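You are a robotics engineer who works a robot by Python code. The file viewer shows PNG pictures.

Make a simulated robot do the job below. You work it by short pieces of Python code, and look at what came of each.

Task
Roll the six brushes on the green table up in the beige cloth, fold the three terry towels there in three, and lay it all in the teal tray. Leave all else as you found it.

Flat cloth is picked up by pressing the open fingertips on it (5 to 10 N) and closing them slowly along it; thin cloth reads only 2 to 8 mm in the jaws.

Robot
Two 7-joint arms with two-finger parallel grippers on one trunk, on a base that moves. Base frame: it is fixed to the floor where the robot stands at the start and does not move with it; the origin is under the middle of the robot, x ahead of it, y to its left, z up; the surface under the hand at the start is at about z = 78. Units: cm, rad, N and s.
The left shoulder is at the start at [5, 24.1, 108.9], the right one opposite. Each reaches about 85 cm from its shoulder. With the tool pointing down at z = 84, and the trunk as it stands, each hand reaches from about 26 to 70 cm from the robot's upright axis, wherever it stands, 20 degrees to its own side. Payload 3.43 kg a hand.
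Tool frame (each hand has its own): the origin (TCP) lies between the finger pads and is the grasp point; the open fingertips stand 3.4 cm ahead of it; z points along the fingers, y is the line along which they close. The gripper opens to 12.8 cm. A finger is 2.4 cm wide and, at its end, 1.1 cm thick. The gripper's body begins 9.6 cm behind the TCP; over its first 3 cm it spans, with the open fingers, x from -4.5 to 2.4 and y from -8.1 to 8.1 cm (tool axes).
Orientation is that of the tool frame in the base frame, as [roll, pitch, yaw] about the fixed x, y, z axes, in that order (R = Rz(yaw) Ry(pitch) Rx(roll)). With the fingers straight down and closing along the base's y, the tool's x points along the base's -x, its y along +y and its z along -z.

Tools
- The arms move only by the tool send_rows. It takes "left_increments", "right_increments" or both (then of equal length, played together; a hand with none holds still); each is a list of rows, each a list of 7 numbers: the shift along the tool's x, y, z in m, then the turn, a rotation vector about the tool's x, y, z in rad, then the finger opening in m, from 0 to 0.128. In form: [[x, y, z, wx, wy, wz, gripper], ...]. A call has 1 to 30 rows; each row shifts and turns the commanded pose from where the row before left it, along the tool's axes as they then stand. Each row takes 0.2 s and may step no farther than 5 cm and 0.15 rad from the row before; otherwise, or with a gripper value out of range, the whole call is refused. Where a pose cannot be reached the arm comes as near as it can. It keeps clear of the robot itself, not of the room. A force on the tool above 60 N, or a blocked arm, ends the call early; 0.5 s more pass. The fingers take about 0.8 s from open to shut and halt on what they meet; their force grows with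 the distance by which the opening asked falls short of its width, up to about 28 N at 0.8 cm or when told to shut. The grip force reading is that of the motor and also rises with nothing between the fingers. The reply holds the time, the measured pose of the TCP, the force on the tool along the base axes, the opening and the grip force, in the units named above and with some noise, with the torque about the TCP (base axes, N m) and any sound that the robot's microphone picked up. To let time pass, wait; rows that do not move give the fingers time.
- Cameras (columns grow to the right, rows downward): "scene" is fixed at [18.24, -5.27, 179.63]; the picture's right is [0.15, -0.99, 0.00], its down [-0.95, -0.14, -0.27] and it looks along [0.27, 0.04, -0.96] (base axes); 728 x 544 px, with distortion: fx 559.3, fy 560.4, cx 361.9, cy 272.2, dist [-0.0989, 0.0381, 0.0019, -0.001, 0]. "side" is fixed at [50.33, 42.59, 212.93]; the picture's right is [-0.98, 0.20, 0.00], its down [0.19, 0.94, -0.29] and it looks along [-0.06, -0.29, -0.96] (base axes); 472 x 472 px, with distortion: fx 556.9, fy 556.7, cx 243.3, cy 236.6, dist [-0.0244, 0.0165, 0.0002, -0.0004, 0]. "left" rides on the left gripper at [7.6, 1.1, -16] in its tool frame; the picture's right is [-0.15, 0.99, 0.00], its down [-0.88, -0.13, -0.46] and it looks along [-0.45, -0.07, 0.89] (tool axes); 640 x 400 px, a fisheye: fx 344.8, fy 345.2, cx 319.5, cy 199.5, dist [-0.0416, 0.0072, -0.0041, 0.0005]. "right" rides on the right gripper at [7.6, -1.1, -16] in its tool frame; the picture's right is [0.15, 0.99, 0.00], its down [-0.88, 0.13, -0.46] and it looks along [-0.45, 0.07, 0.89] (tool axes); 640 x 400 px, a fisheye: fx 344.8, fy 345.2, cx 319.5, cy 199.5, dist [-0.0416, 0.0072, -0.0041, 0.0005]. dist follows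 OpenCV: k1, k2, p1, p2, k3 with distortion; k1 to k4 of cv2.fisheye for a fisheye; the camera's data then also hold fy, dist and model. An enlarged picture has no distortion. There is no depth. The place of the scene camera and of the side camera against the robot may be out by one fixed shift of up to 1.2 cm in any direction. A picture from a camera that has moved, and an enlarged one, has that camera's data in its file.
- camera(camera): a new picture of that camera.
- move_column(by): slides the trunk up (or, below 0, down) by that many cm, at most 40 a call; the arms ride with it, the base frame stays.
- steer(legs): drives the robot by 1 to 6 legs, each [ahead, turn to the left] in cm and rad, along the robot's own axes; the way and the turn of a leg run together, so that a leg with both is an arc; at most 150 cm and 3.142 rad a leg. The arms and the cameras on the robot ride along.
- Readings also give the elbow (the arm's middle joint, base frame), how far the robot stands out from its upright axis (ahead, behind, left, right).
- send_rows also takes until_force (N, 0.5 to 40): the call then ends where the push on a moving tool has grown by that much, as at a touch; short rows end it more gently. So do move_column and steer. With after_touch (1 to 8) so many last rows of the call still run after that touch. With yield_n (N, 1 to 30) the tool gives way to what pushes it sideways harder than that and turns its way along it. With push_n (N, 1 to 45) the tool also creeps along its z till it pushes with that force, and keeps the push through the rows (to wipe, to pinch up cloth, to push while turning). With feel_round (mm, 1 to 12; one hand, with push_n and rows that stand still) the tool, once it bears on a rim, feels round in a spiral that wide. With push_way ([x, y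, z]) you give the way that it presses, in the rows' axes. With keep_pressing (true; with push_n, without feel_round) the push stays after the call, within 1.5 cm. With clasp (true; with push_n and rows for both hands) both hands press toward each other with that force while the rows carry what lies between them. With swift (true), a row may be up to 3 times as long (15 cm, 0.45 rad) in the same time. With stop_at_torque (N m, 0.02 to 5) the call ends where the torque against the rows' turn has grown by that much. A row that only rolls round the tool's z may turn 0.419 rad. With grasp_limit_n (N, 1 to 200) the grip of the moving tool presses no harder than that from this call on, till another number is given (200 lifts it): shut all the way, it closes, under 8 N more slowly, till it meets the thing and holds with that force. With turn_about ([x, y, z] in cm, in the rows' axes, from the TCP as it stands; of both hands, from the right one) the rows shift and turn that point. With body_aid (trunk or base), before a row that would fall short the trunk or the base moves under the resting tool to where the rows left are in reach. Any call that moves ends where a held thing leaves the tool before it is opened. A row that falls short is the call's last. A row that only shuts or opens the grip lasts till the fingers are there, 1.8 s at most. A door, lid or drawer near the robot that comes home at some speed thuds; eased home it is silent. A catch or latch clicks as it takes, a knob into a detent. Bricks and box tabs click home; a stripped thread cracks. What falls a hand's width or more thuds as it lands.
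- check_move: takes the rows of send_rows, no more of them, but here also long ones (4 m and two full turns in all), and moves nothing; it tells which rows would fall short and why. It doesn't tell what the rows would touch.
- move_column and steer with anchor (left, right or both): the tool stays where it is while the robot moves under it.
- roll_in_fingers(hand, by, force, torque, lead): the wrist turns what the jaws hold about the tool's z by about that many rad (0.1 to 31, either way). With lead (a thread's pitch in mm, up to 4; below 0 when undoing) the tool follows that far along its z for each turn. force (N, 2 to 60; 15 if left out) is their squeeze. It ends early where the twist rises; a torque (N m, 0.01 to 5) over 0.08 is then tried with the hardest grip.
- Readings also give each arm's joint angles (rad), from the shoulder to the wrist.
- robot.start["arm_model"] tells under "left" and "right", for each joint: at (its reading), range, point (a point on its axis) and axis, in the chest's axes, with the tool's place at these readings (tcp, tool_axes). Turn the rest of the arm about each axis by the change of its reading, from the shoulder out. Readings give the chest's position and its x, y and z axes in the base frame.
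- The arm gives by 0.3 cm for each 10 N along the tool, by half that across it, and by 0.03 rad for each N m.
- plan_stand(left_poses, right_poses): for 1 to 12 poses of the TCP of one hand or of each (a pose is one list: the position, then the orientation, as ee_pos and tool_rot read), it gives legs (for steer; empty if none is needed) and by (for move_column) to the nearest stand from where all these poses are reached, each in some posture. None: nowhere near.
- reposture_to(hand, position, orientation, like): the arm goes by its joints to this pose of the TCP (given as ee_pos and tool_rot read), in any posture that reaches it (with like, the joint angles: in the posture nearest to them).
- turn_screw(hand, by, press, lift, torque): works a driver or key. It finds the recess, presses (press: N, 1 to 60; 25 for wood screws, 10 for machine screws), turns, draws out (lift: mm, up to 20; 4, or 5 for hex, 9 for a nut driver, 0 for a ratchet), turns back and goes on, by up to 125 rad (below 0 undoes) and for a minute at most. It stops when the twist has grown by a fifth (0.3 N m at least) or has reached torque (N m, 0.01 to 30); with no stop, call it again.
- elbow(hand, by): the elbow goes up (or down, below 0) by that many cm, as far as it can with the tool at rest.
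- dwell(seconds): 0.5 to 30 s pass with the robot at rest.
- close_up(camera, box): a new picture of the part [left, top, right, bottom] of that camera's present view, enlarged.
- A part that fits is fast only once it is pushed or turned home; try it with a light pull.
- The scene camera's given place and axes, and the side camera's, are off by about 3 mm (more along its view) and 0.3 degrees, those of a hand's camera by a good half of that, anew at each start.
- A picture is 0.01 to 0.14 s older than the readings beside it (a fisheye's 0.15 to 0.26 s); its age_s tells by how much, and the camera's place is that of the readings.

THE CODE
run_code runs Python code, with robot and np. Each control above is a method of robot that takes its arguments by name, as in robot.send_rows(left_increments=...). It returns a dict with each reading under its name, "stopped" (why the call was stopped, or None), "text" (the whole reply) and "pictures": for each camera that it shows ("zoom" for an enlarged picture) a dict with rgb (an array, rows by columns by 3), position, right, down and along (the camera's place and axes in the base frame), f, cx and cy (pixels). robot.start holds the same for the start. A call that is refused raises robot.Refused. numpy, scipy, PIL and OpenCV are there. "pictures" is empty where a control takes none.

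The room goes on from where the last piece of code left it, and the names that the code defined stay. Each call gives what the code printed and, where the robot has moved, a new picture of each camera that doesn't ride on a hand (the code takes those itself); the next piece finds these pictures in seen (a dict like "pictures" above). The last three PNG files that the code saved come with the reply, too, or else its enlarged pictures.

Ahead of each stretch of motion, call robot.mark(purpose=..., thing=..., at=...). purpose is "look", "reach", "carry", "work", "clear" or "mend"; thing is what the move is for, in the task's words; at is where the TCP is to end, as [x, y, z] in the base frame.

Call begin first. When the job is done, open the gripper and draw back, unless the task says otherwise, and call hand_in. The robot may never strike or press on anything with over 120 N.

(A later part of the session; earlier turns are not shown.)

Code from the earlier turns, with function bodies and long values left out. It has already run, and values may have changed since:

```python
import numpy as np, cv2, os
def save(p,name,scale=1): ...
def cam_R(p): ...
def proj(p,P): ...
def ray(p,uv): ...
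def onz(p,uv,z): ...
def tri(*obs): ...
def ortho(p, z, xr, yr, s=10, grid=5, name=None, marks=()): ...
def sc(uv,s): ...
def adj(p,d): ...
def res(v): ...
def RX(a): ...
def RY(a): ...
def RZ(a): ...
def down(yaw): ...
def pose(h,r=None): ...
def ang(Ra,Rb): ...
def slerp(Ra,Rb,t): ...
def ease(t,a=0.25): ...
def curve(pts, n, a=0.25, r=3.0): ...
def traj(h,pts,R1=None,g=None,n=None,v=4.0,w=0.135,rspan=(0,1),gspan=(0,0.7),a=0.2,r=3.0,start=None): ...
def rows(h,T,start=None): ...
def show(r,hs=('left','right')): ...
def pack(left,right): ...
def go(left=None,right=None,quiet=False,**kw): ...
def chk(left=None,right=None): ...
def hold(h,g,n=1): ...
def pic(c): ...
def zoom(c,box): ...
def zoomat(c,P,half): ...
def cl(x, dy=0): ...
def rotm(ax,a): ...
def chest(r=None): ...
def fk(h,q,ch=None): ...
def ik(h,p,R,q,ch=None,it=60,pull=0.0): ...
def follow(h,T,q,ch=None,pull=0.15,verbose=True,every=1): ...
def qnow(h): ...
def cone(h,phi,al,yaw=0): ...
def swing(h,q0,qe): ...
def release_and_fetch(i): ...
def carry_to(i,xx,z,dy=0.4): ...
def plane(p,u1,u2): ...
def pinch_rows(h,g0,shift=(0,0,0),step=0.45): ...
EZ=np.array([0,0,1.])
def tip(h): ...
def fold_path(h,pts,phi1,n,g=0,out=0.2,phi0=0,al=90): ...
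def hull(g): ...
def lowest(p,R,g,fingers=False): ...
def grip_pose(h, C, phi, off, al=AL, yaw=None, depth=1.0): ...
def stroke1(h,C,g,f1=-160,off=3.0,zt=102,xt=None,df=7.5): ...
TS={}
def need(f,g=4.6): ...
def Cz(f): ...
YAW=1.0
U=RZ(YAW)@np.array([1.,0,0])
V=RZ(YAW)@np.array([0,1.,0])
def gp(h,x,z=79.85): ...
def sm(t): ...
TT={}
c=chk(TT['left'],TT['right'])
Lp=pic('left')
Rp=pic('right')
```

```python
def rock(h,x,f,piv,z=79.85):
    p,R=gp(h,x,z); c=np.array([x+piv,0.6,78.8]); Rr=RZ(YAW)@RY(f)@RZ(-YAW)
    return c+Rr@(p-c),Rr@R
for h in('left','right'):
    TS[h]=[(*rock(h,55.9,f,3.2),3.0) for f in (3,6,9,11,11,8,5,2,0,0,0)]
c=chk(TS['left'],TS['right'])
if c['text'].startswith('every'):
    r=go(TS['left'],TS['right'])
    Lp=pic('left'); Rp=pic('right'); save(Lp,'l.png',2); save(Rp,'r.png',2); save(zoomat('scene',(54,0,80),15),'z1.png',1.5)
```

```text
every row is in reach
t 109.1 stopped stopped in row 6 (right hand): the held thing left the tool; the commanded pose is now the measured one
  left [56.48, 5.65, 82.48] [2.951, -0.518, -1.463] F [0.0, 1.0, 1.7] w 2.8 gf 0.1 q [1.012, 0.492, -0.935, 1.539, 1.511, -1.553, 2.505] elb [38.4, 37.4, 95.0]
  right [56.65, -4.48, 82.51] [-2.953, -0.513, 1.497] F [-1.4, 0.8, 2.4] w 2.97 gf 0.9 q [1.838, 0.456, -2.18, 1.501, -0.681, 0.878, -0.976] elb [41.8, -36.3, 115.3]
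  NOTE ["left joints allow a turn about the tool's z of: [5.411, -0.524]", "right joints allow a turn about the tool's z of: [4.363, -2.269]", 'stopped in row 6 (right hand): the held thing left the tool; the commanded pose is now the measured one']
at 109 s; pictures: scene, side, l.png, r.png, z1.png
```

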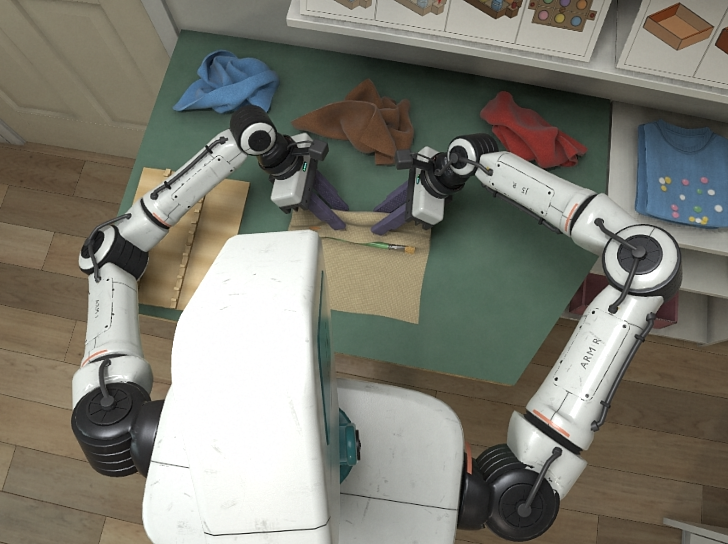

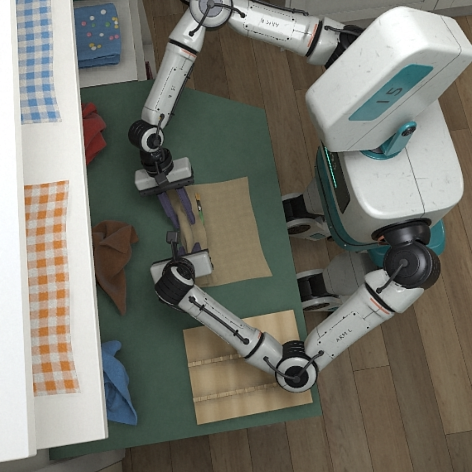

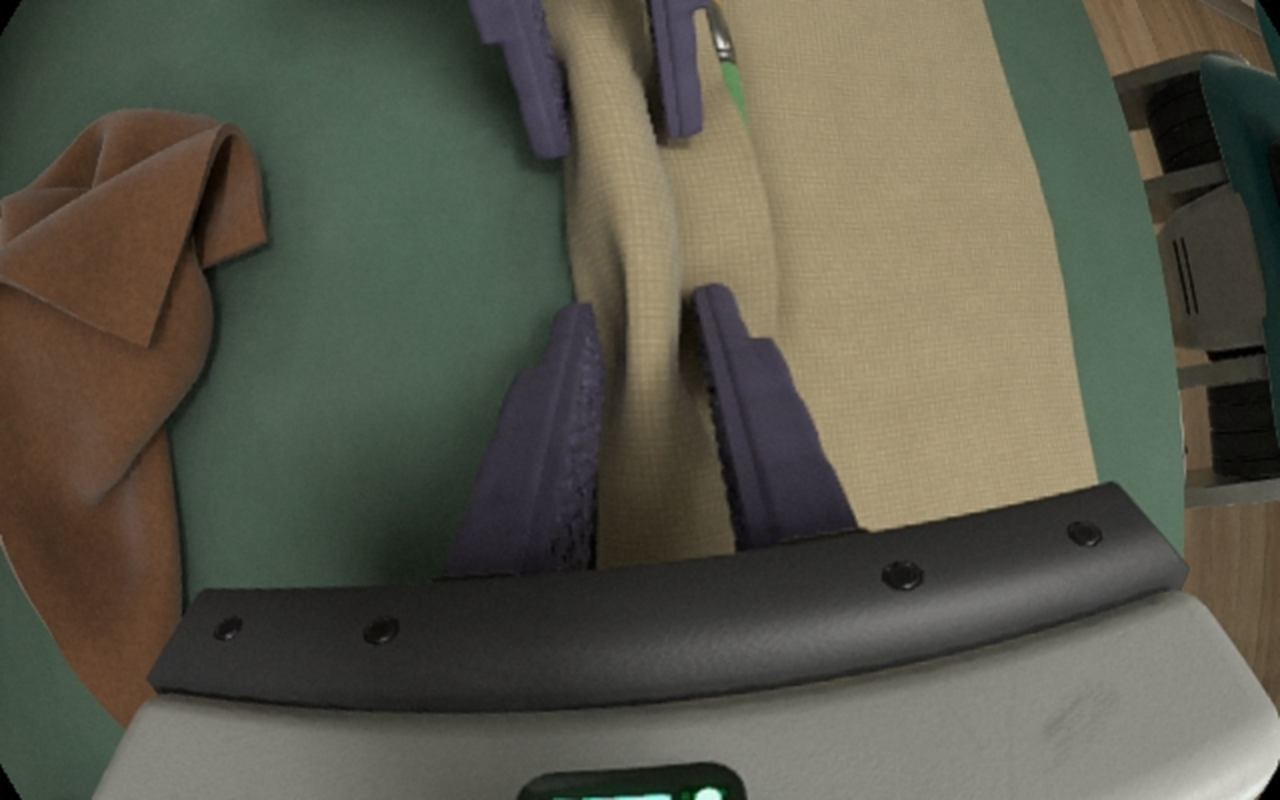

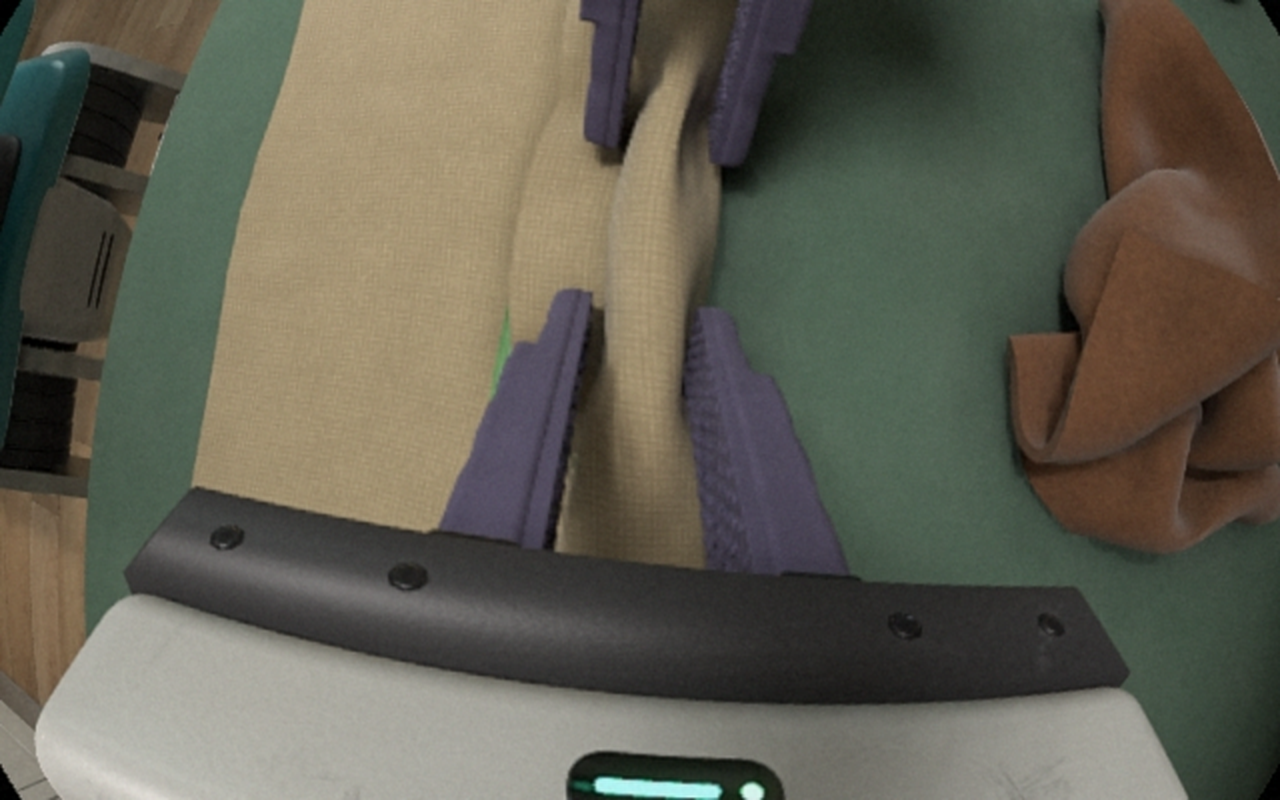

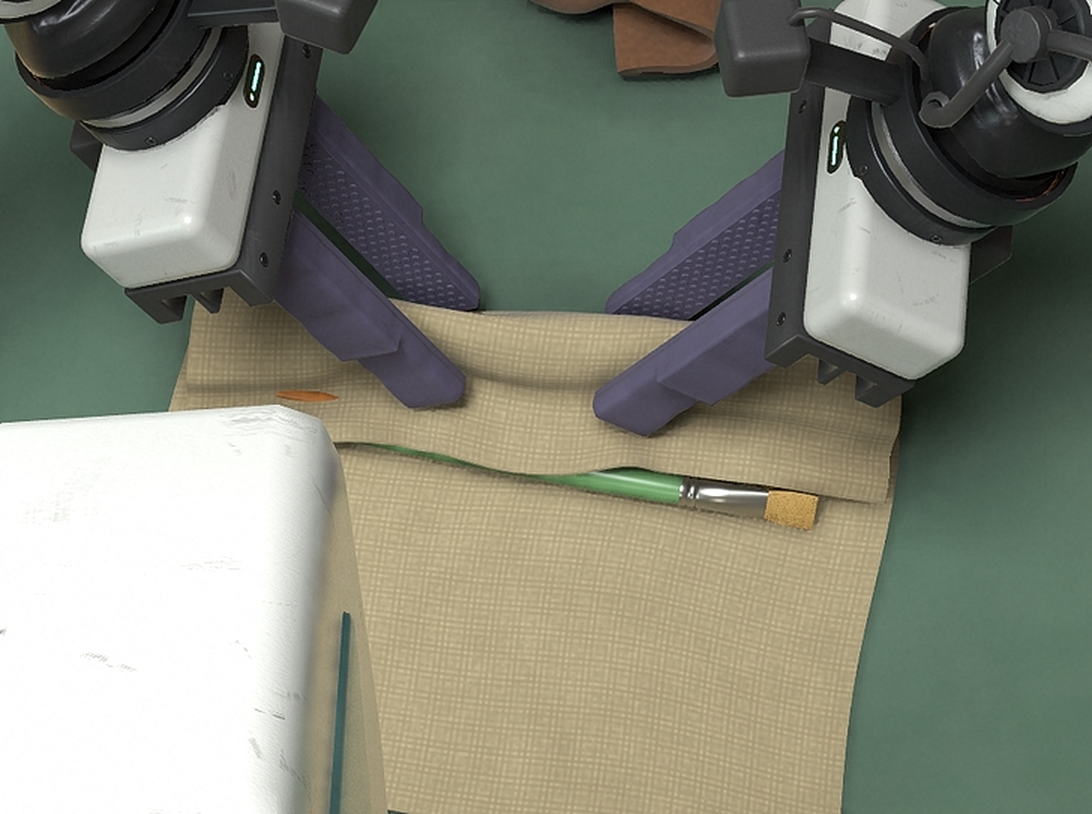

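```python
Zs=zoomat('scene',(51,0,80),18); Zd=zoomat('side',(50,0,80),19)
a=ortho(Zs,78.4,(34,64),(-16,18),s=20,grid=2); b=ortho(Zd,78.4,(34,64),(-16,18),s=20,grid=2)
save(np.hstack([a,b]),'o1.png')
for al in (90,80):
  TT={}
  for h,P in(('left',(41.2,13.6,88)),('right',(41.0,-10.2,88))):
    p0,R0=pose(h); R=cone(h,0,al,0)
    TT[h]=traj(h,[p0+[0,0,5],P,np.array(P)-[0,0,6.4]],R,3.4,rspan=(0.25,0.8),r=3); follow(h,TT[h],qnow(h),every=6)
  c=chk(TT['left'],TT['right'])
```

```text
0 [56.5  5.6 83.3] [ 1.1   0.53 -1.04  1.54  1.6  -1.49  2.51] err 0.00 0.000 margin 0.49 elb [39. 38. 97.] wr [ 60.  18. 103.]
6 [42.5 12.9 87.7] [ 2.01  0.69 -1.96  2.22  1.81 -1.25  3.  ] err 0.00 0.000 margin 0.00 elb [ 37.  43. 119.] wr [ 43.  14. 111.]
9 [41.2 13.6 81.6] [ 2.34  0.3  -2.53  2.27  1.91 -0.66  3.  ] err 0.00 0.000 margin 0.00 elb [ 37.  32. 128.] wr [ 41.  14. 105.]
0 [56.6 -4.5 83.3] [ 1.71  0.53 -1.94  1.51 -0.91  1.   -0.84] err 0.00 0.000 margin 0.62 elb [ 41. -38. 112.] wr [ 60. -16. 104.]
6 [42.2 -9.8 87.6] [ 1.79  0.63 -1.71  2.19 -1.42  1.41 -0.03] err 0.00 0.000 margin 0.33 elb [ 40. -41. 114.] wr [ 43. -11. 111.]
9 [ 41.  -10.2  81.6] [ 1.66  0.59 -1.79  2.22 -1.62  1.39  0.06] err 0.00 0.000 margin 0.29 elb [ 41. -40. 111.] wr [ 41. -10. 105.]
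every row is in reach
0 [56.5  5.6 83.5] [ 1.1   0.53 -1.04  1.54  1.6  -1.49  2.52] err 0.00 0.000 margin 0.49 elb [39. 38. 97.] wr [ 60.  18. 104.]
6 [41.2 13.6 85.6] [ 1.59  0.9  -1.59  2.32  1.6  -1.39  2.99] err 0.00 0.000 margin 0.01 elb [ 35.  47. 109.] wr [ 41.  18. 109.]
8 [41.2 13.6 81.6] [ 1.39  0.89 -1.53  2.31  1.44 -1.4   2.98] err 0.00 0.000 margin 0.02 elb [ 35.  47. 105.] wr [ 41.  18. 105.]
0 [56.6 -4.5 83.5] [ 1.71  0.53 -1.94  1.51 -0.91  1.   -0.84] err 0.00 0.000 margin 0.62 elb [ 41. -38. 112.] wr [ 60. -16. 104.]
6 [ 41.  -10.2  85.6] [ 1.67  0.76 -1.68  2.29 -1.53  1.32 -0.05] err 0.00 0.000 margin 0.22 elb [ 38. -44. 111.] wr [ 41. -14. 109.]
8 [ 41.  -10.2  81.6] [ 1.53  0.76 -1.69  2.28 -1.68  1.31 -0.04] err 0.00 0.000 margin 0.23 elb [ 38. -44. 108.] wr [ 41. -14. 105.]
every row is in reach
at 109 s; pictures: scene, side, o1.png
```

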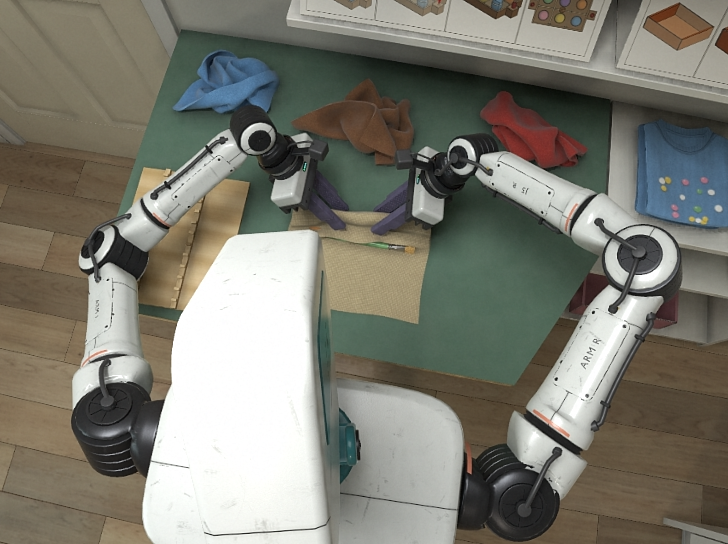

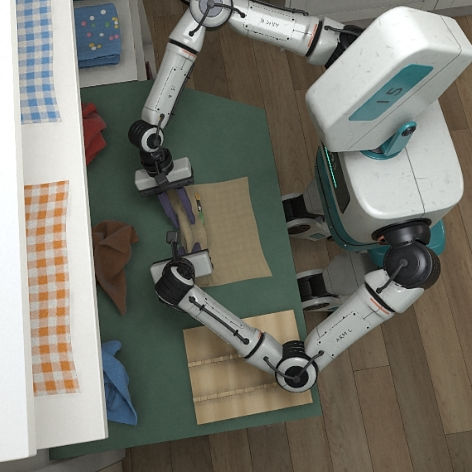

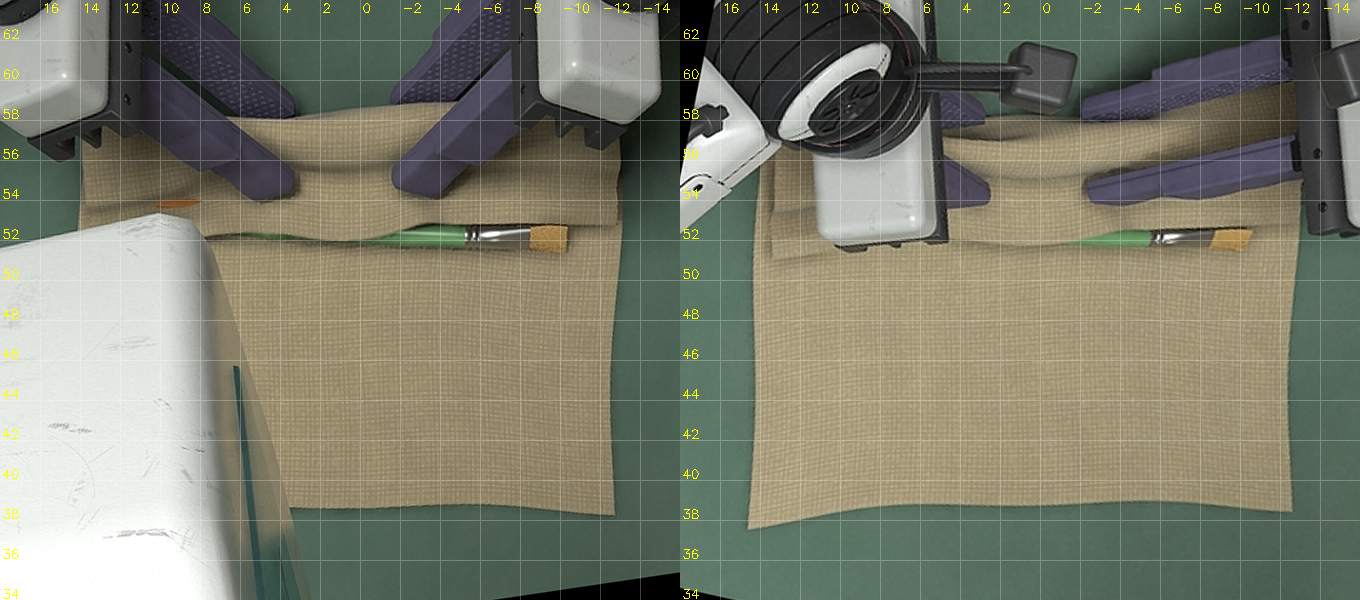

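```python
RLn=down(90-9); RRn=down(-90+2)
TT={}
for h,P,R in(('left',(40.15,13.0,87),RLn),('right',(40.7,-11.0,87),RRn)):
    p0,R0=pose(h)
    TT[h]=traj(h,[p0+[0.3,0,6],P],R,3.5,rspan=(0.25,0.95),r=3,gspan=(0,0.05),n=12)
c=chk(TT['left'],TT['right'])
if c['text'].startswith('every'):
    robot.mark(purpose='reach',thing='beige cloth',at=[40.15,13.0,81.6])
    r=go(TT['left'],TT['right'])
    Lp=pic('left'); Rp=pic('right'); save(Lp,'l.png',2); save(Rp,'r.png',2); save(zoomat('scene',(54,0,80),15),'z1.png',1.5)
```

```text
every row is in reach
t 112.1 stopped None
  left [40.12, 12.98, 87.01] [-3.138, -0.003, -1.728] F [0.5, 0.8, 1.5] w 3.53 gf 0.1 q [1.393, 0.698, -1.321, 2.307, 1.557, -1.758, 3.005] elb [38.6, 42.6, 105.0]
  right [40.68, -11.02, 86.97] [3.14, 0.002, 1.607] F [-1.5, 1.7, 1.9] w 3.46 gf 0.0 q [2.321, 0.417, -2.265, 2.255, -1.164, 0.937, -0.148] elb [36.0, -35.3, 127.7]
  NOTE ["left joints allow a turn about the tool's z of: [5.934, 0.0]", "right joints allow a turn about the tool's z of: [3.491, -2.967]"]
at 112 s; pictures: scene, side, l.png, r.png, z1.png
```

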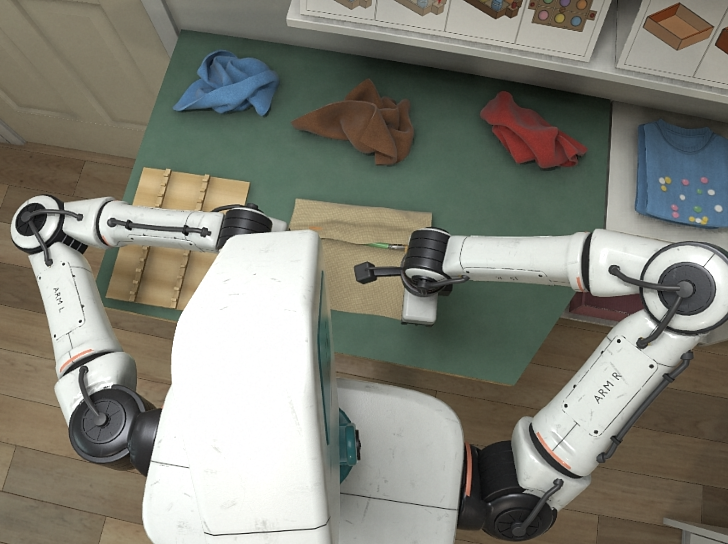

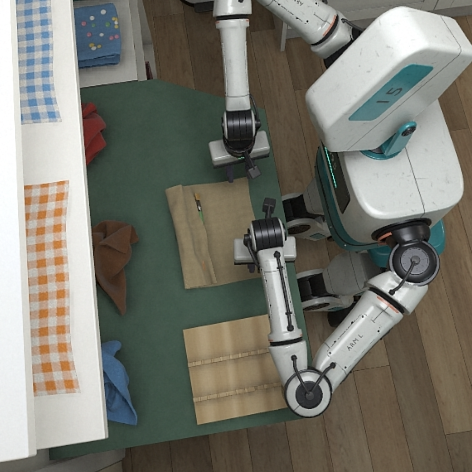

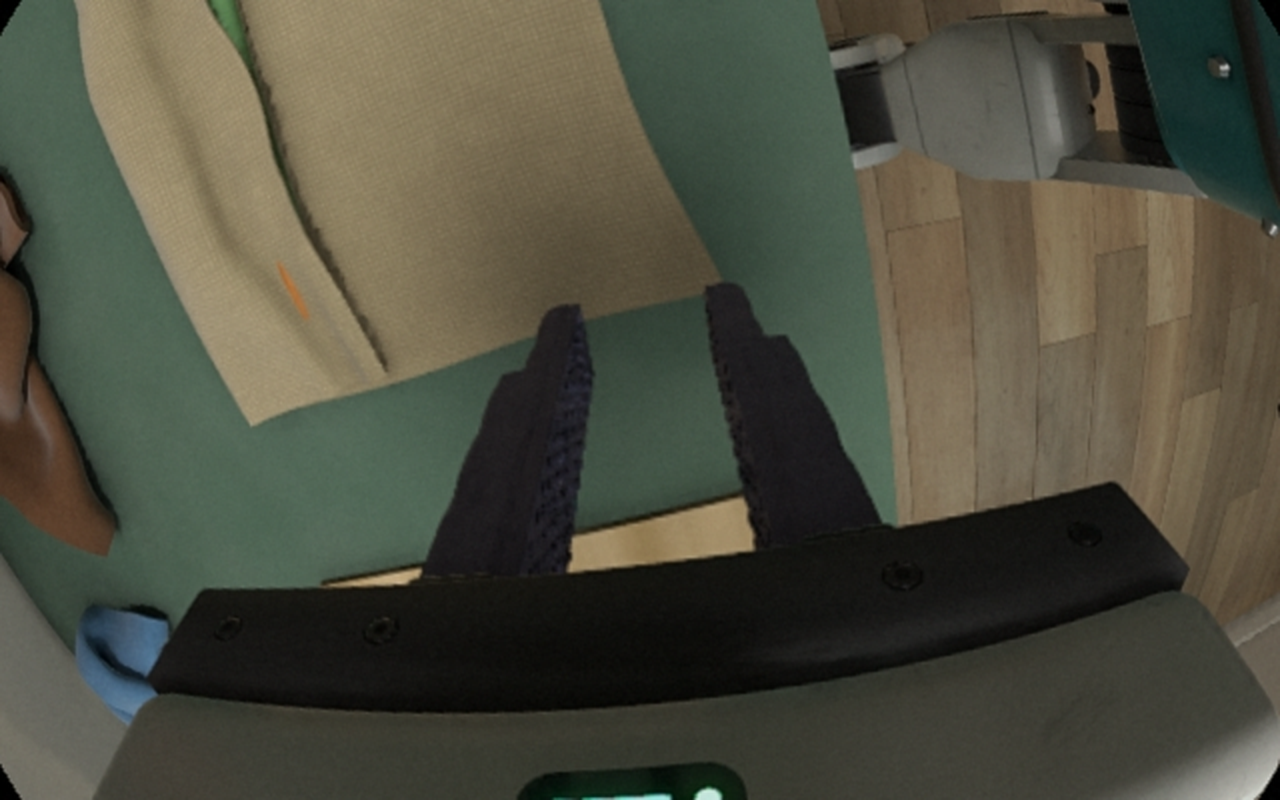

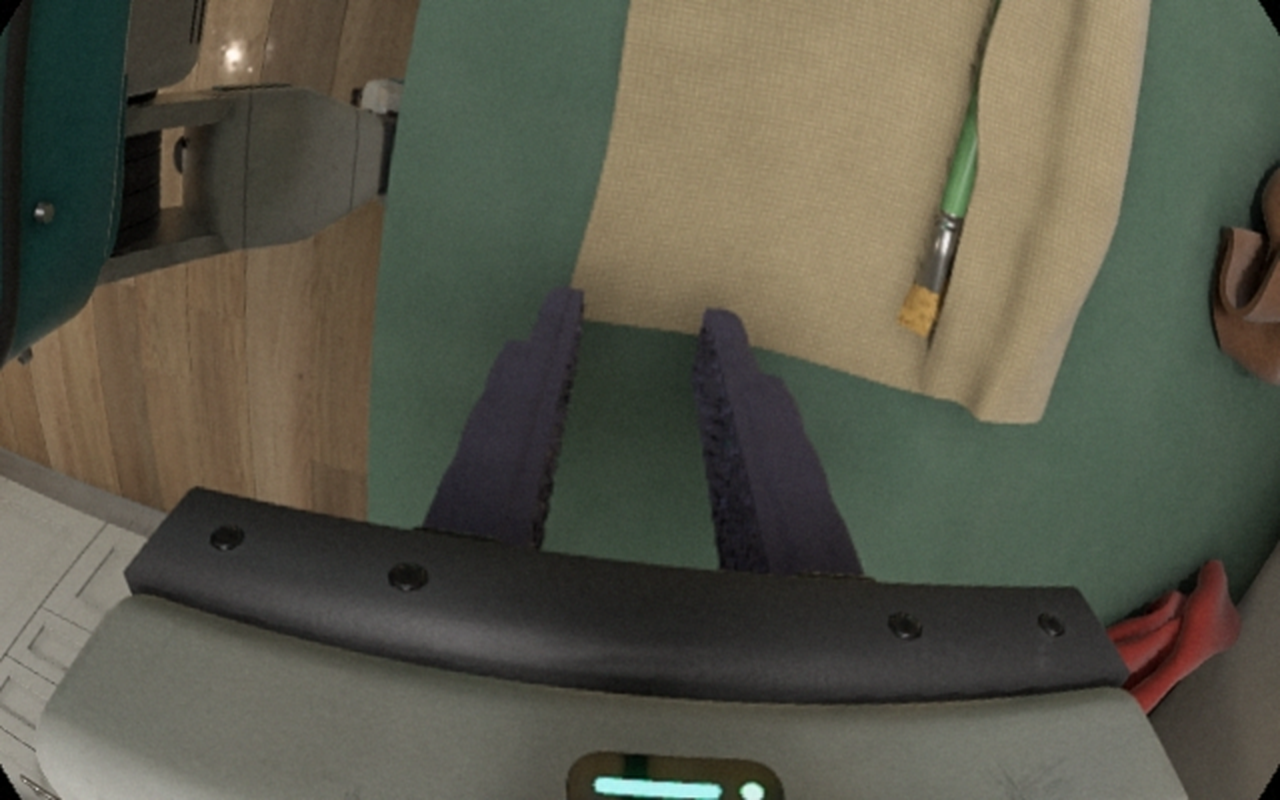

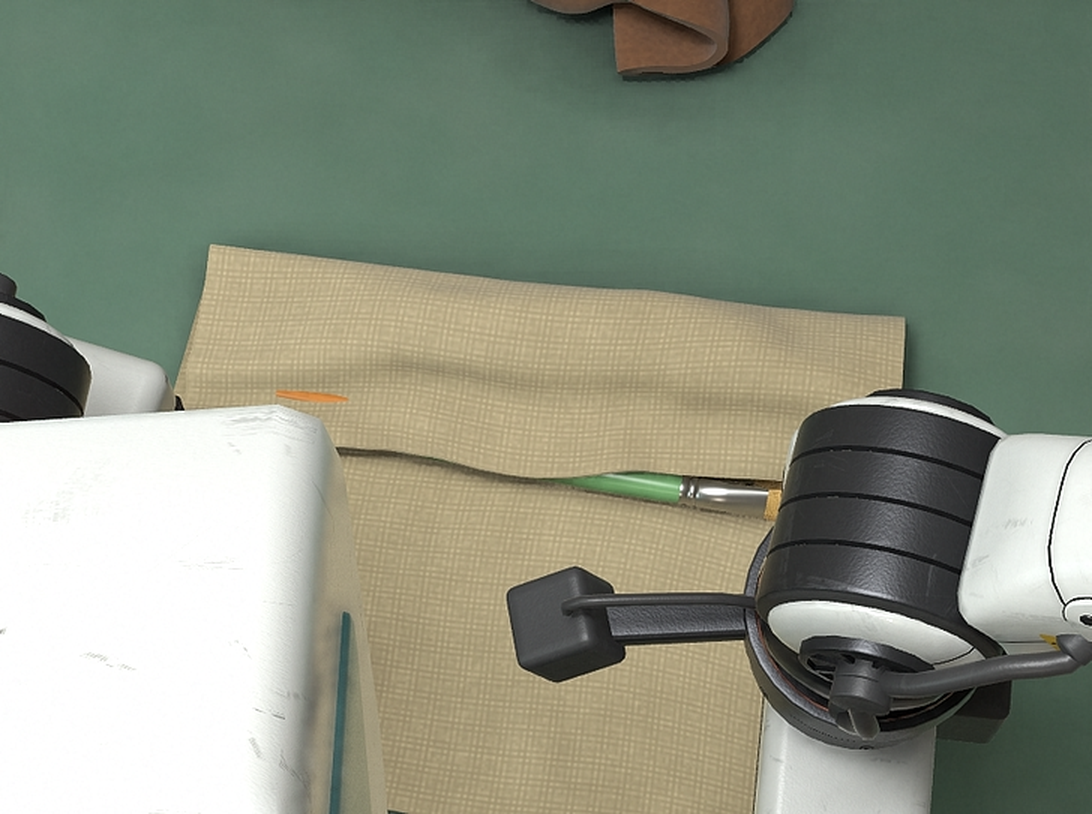

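```python
r=go(traj('left',[(40.15,13.0,81.8)],RLn,3.5,n=5),traj('right',[(40.7,-11.0,81.75)],RRn,3.5,n=5),quiet=True,grasp_limit_n=200)
r=go(hold('left',3.5,3),hold('right',3.5,3),push_n=7,quiet=True)
r=go(pinch_rows('left',3.5,(1.3,0,0)),pinch_rows('right',3.5,(1.3,0,0)),push_n=7)
ok=all(0.2<r[h+'_gripper_width']<1.2 for h in('left','right'))
if ok:
    TT={}
    for h,R1,s in(('left',down(90),1),('right',RRn,-1)):
        t0=tip(h); p0,R0=pose(h); e=U*(52.0-t0[0]-(-0.2 if h=='right' else 0.2))
        pts=[t0+U*1+EZ*4.2,t0+U*5+EZ*8+V*s*0.1,t0+e+EZ*9.8+V*s*0.2,t0+e+U*2.0+EZ*12.0+V*s*0.2]
        P,u,_=curve([t0]+pts,18,0.25,3); TT[h]=[(q+EZ*3.4,slerp(R0,R1,t),0) for q,t in zip(P,u)]
    c=chk(TT['left'],TT['right'])
    if c['text'].startswith('every'):
        robot.mark(purpose='work',thing='beige cloth',at=list(map(float,TT['left'][-1][0])))
        r=go(TT['left'],TT['right'])
Lp=pic('left'); Rp=pic('right'); save(Lp,'l.png',2); save(Rp,'r.png',2); save(zoomat('side',(56,0,82),17),'z1.png',2)
```

```text
t 116.4 stopped None
  left [41.33, 12.93, 81.57] [3.142, -0.002, -1.724] F [-1.2, -0.6, 4.5] w 0.21 gf 28.3 q [1.286, 0.705, -1.414, 2.253, 1.384, -1.681, 2.937] elb [37.9, 42.7, 102.2]
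  right [41.85, -10.92, 81.52] [-3.136, -0.002, 1.602] F [-4.3, 1.8, 5.7] w 0.66 gf 11.6 q [2.103, 0.422, -2.262, 2.201, -1.382, 0.941, -0.059] elb [39.5, -35.4, 122.4]
  NOTE ["left joints allow a turn about the tool's z of: [5.934, 0.0]", "right joints allow a turn about the tool's z of: [3.142, -2.967]"]
every row is in reach
t 120.4 stopped None
  left [53.99, 13.35, 93.31] [3.142, 0.004, -1.574] F [0.2, -1.4, -0.1] w 0.21 gf 28.3 q [1.613, 0.585, -1.384, 1.751, 1.642, -1.775, 2.744] elb [40.8, 39.6, 110.8]
  right [54.28, -10.91, 93.32] [3.135, -0.005, 1.609] F [-1.1, 2.3, -0.4] w 0.66 gf 11.2 q [2.162, 0.433, -2.098, 1.716, -1.061, 1.274, -0.546] elb [38.5, -35.5, 124.6]
  NOTE ["left joints allow a turn about the tool's z of: [5.76, -0.175]", "right joints allow a turn about the tool's z of: [3.84, -2.443]"]
at 123 s; pictures: scene, side, l.png, r.png, z1.png
```

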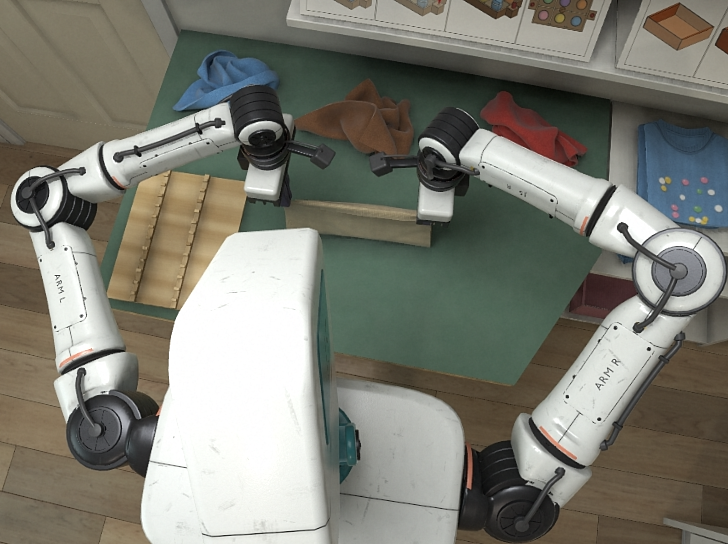

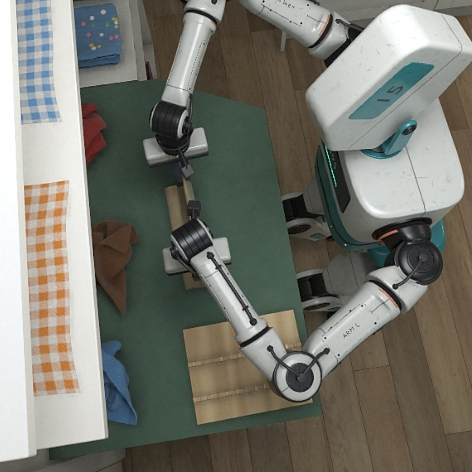

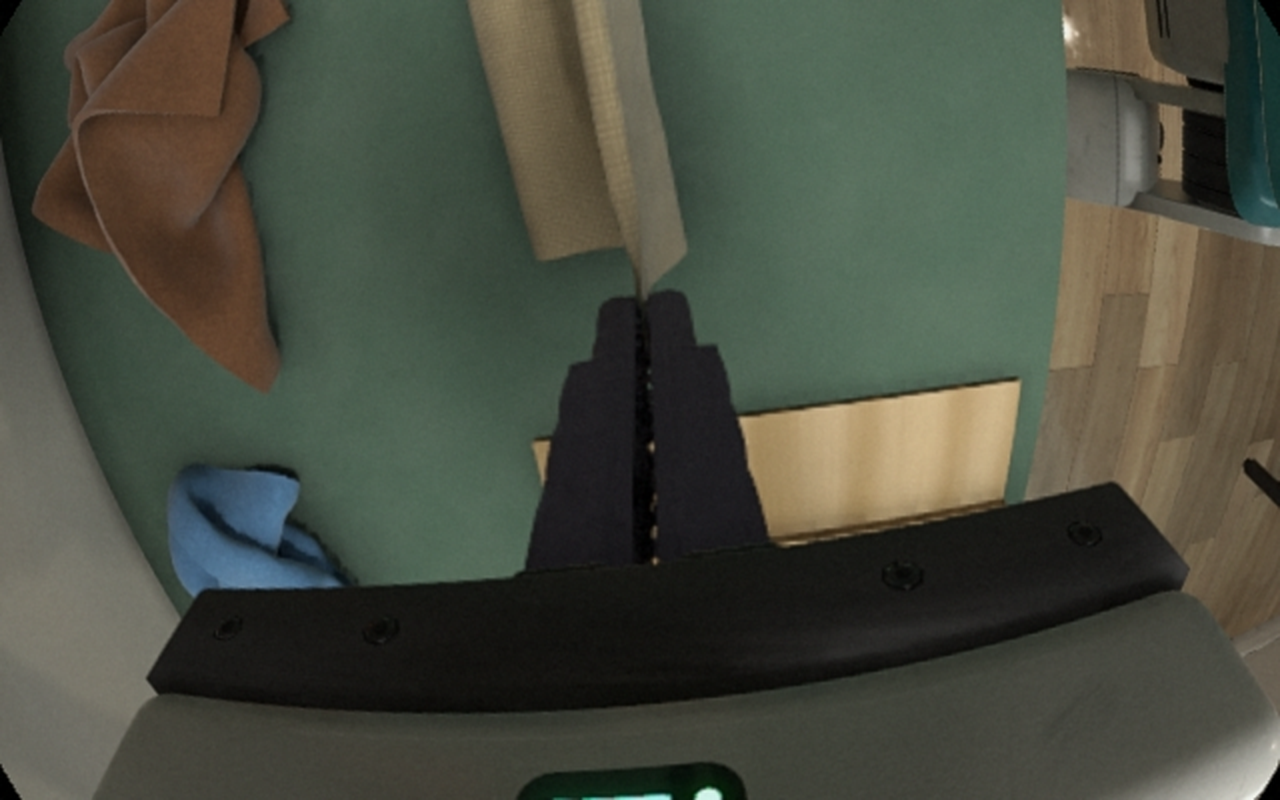

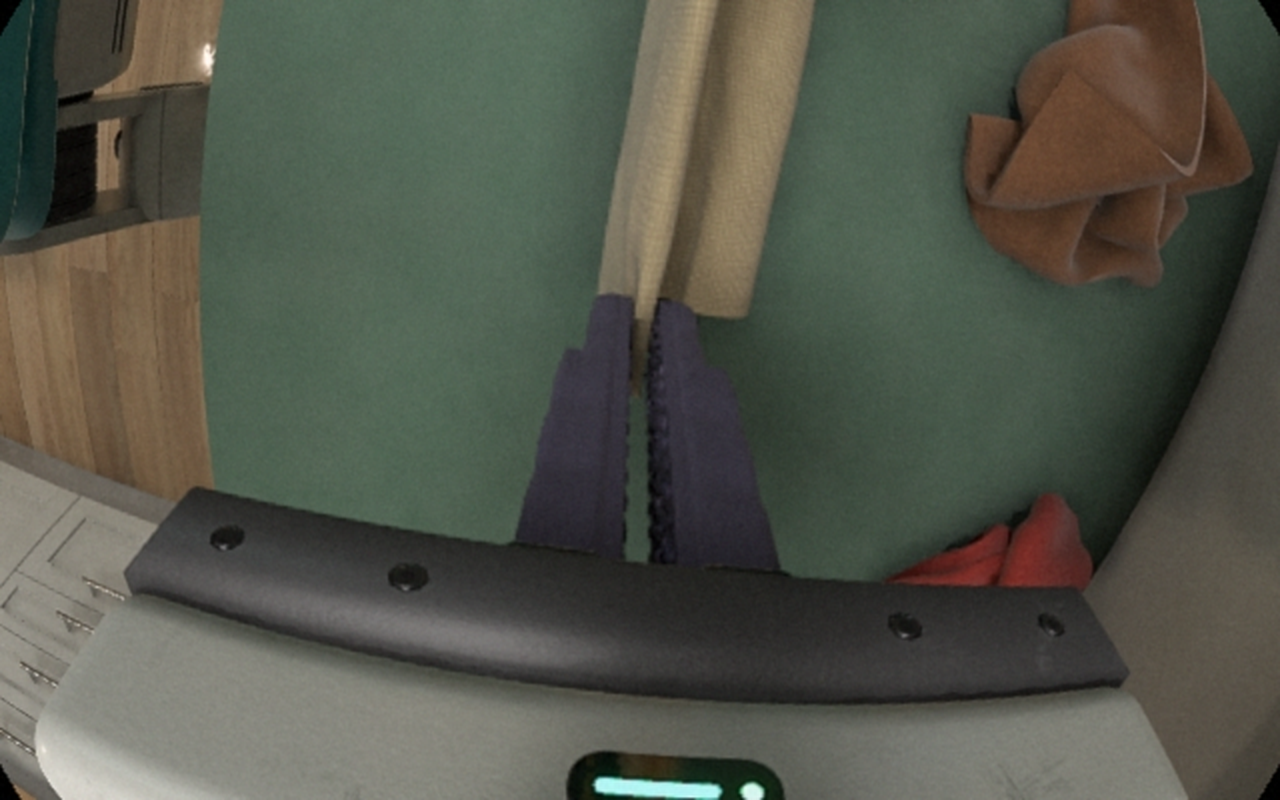

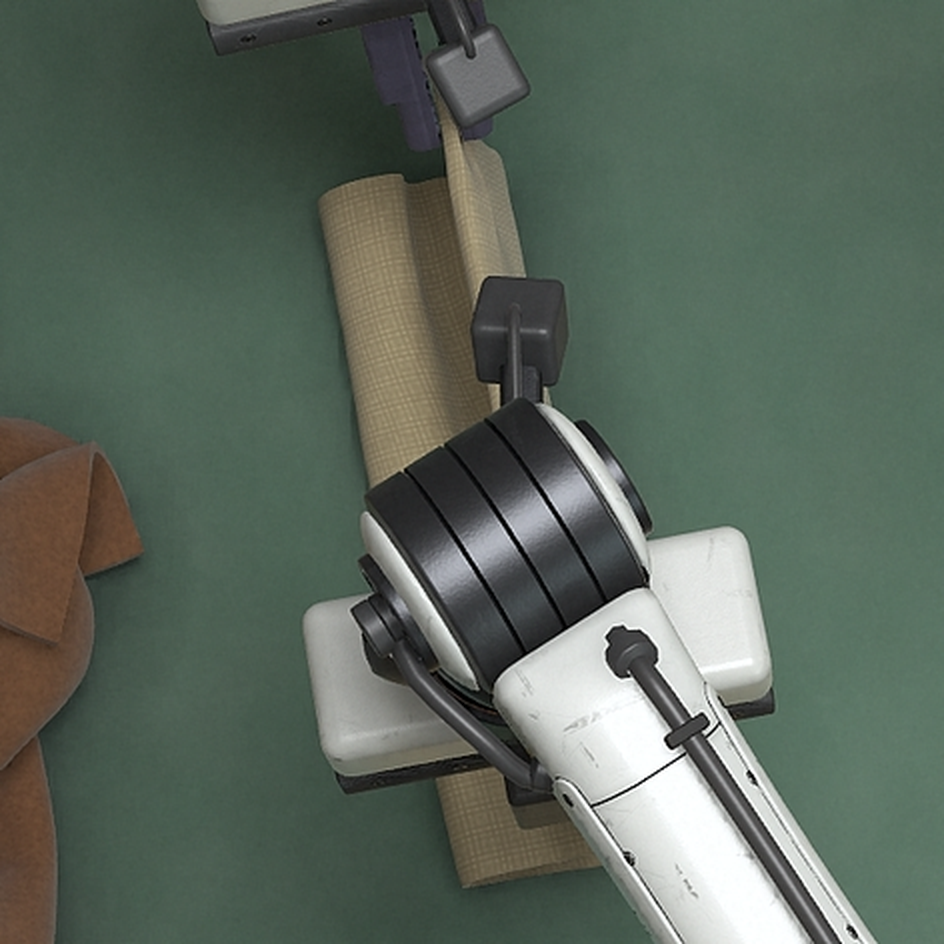

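```python
Zs=zoomat('scene',(55,0,81),17)
a=ortho(Zs,78.8,(46,66),(-16,18),s=20,grid=2); b=ortho(Lp,78.8,(46,66),(-16,18),s=20,grid=2); d=ortho(Rp,78.8,(46,66),(-16,18),s=20,grid=2)
Zd=zoomat('side',(55,0,80),19); e=ortho(Zd,78.8,(46,66),(-16,18),s=20,grid=2)
save(np.vstack([np.hstack([a,e]),np.hstack([b,d])]),'o1.png'); save(Zs,'z1.png',1.6)
```

```text
at 123 s; pictures: o1.png, z1.png
```

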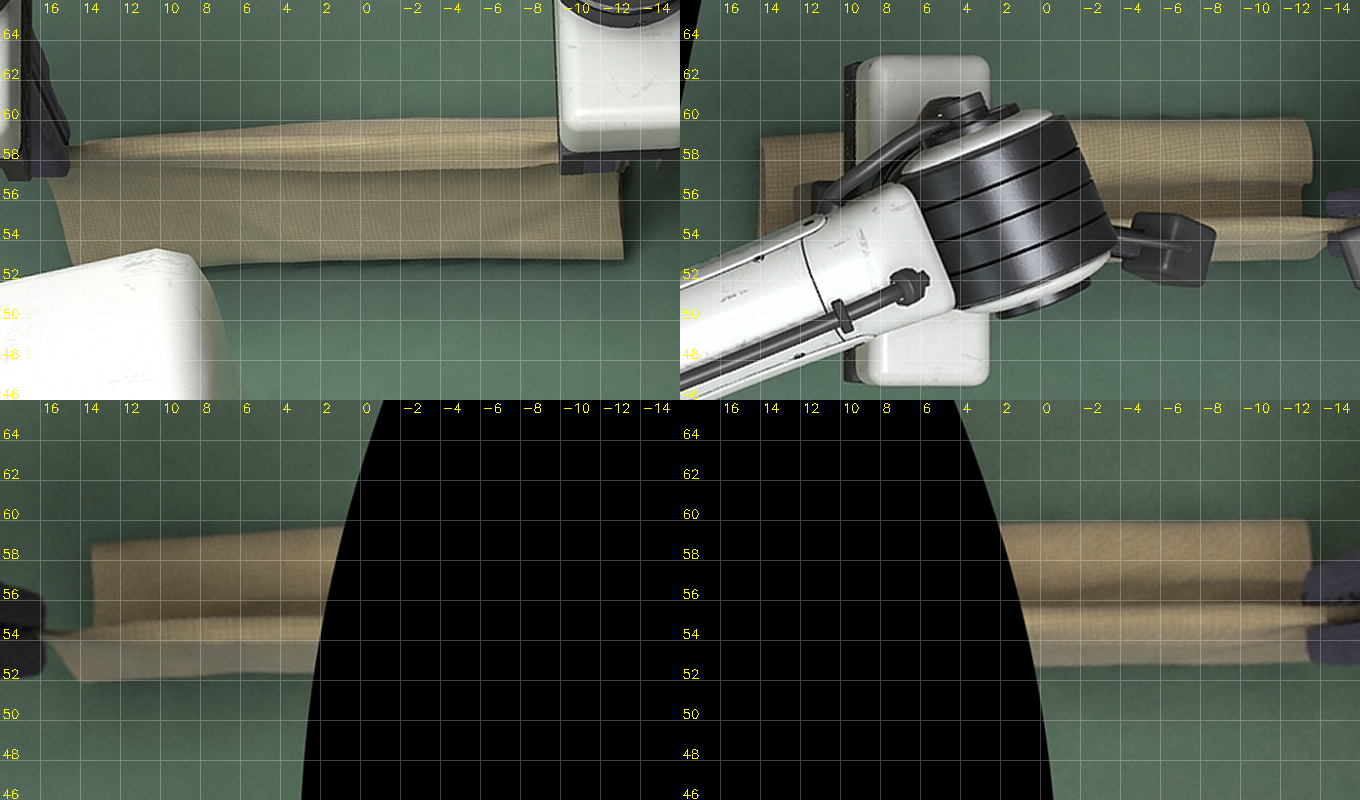

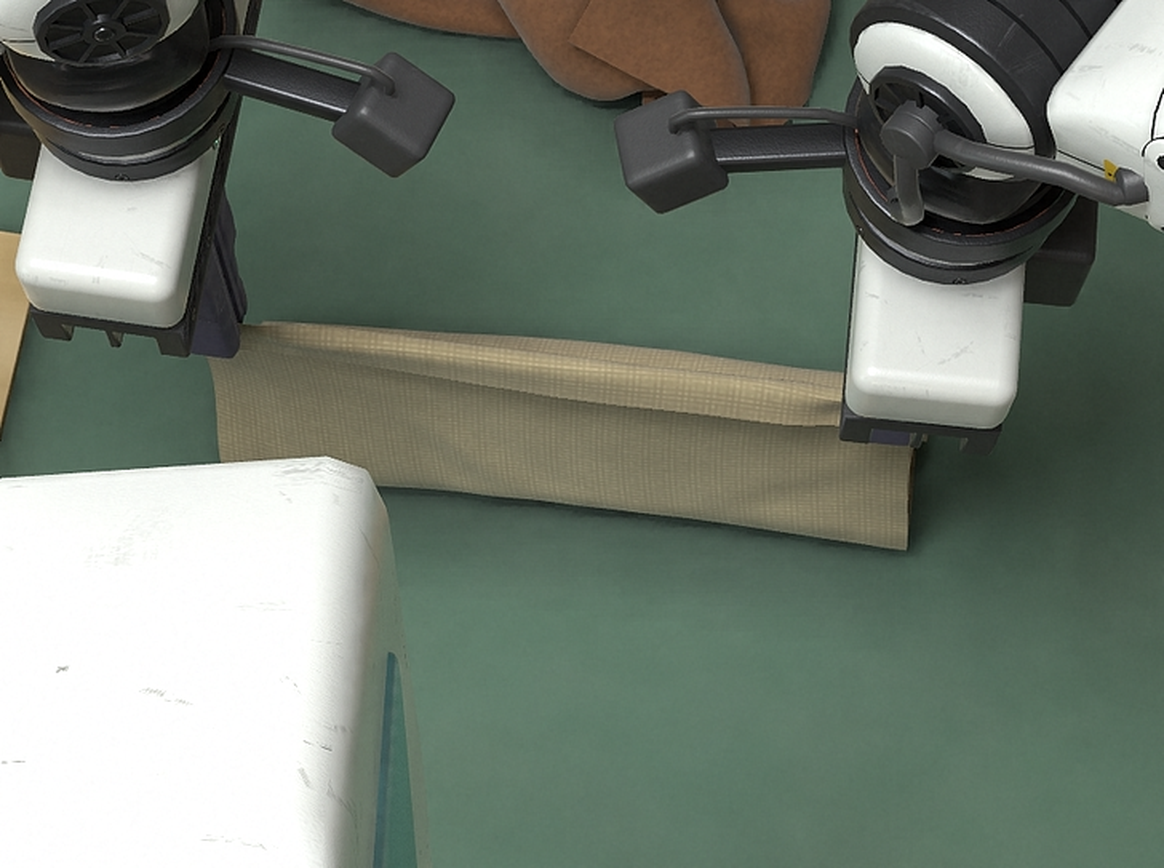

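```python
pl,Rl=pose('left'); pr,Rr=pose('right')
robot.mark(purpose='work',thing='beige cloth',at=list(map(float,pl+[2.2,0,2.8])))
r=go(traj('left',[pl+[2.2,0,2.8]],n=7),traj('right',[pr+[2.0,0,2.0]],n=7))
def views(C,xr,yr,z,hand=True,s=20,half=18):
    global Zs,Zd,Lp,Rp
    Zs=zoomat('scene',C,half); Zd=zoomat('side',C,half)
    ims=[np.hstack([ortho(Zs,z,xr,yr,s=s,grid=2),ortho(Zd,z,xr,yr,s=s,grid=2)])]
    if hand:
        Lp=pic('left'); Rp=pic('right'); ims.append(np.hstack([ortho(Lp,z,xr,yr,s=s,grid=2),ortho(Rp,z,xr,yr,s=s,grid=2)]))
    save(np.vstack(ims),'o1.png')
views((56,0,81),(48,68),(-16,18),78.8)
save(np.hstack([Lp['rgb'],Rp['rgb']]),'lr.png',1.2); save(Zs,'z1.png',1.5)
```

```text
t 124.7 stopped None
  left [56.13, 13.3, 96.09] [3.14, 0.004, -1.574] F [0.8, 0.3, -0.8] w 0.21 gf 28.1 q [1.707, 0.545, -1.428, 1.627, 1.7, -1.78, 2.672] elb [41.2, 38.5, 113.3]
  right [56.25, -10.9, 95.28] [3.135, -0.005, 1.609] F [0.1, 2.0, -0.4] w 0.66 gf 10.9 q [2.159, 0.408, -2.073, 1.609, -1.033, 1.335, -0.611] elb [38.7, -34.8, 124.7]
  NOTE ["left joints allow a turn about the tool's z of: [5.585, -0.349]", "right joints allow a turn about the tool's z of: [3.84, -2.443]"]
at 126 s; pictures: scene, side, o1.png, lr.png, z1.png
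```

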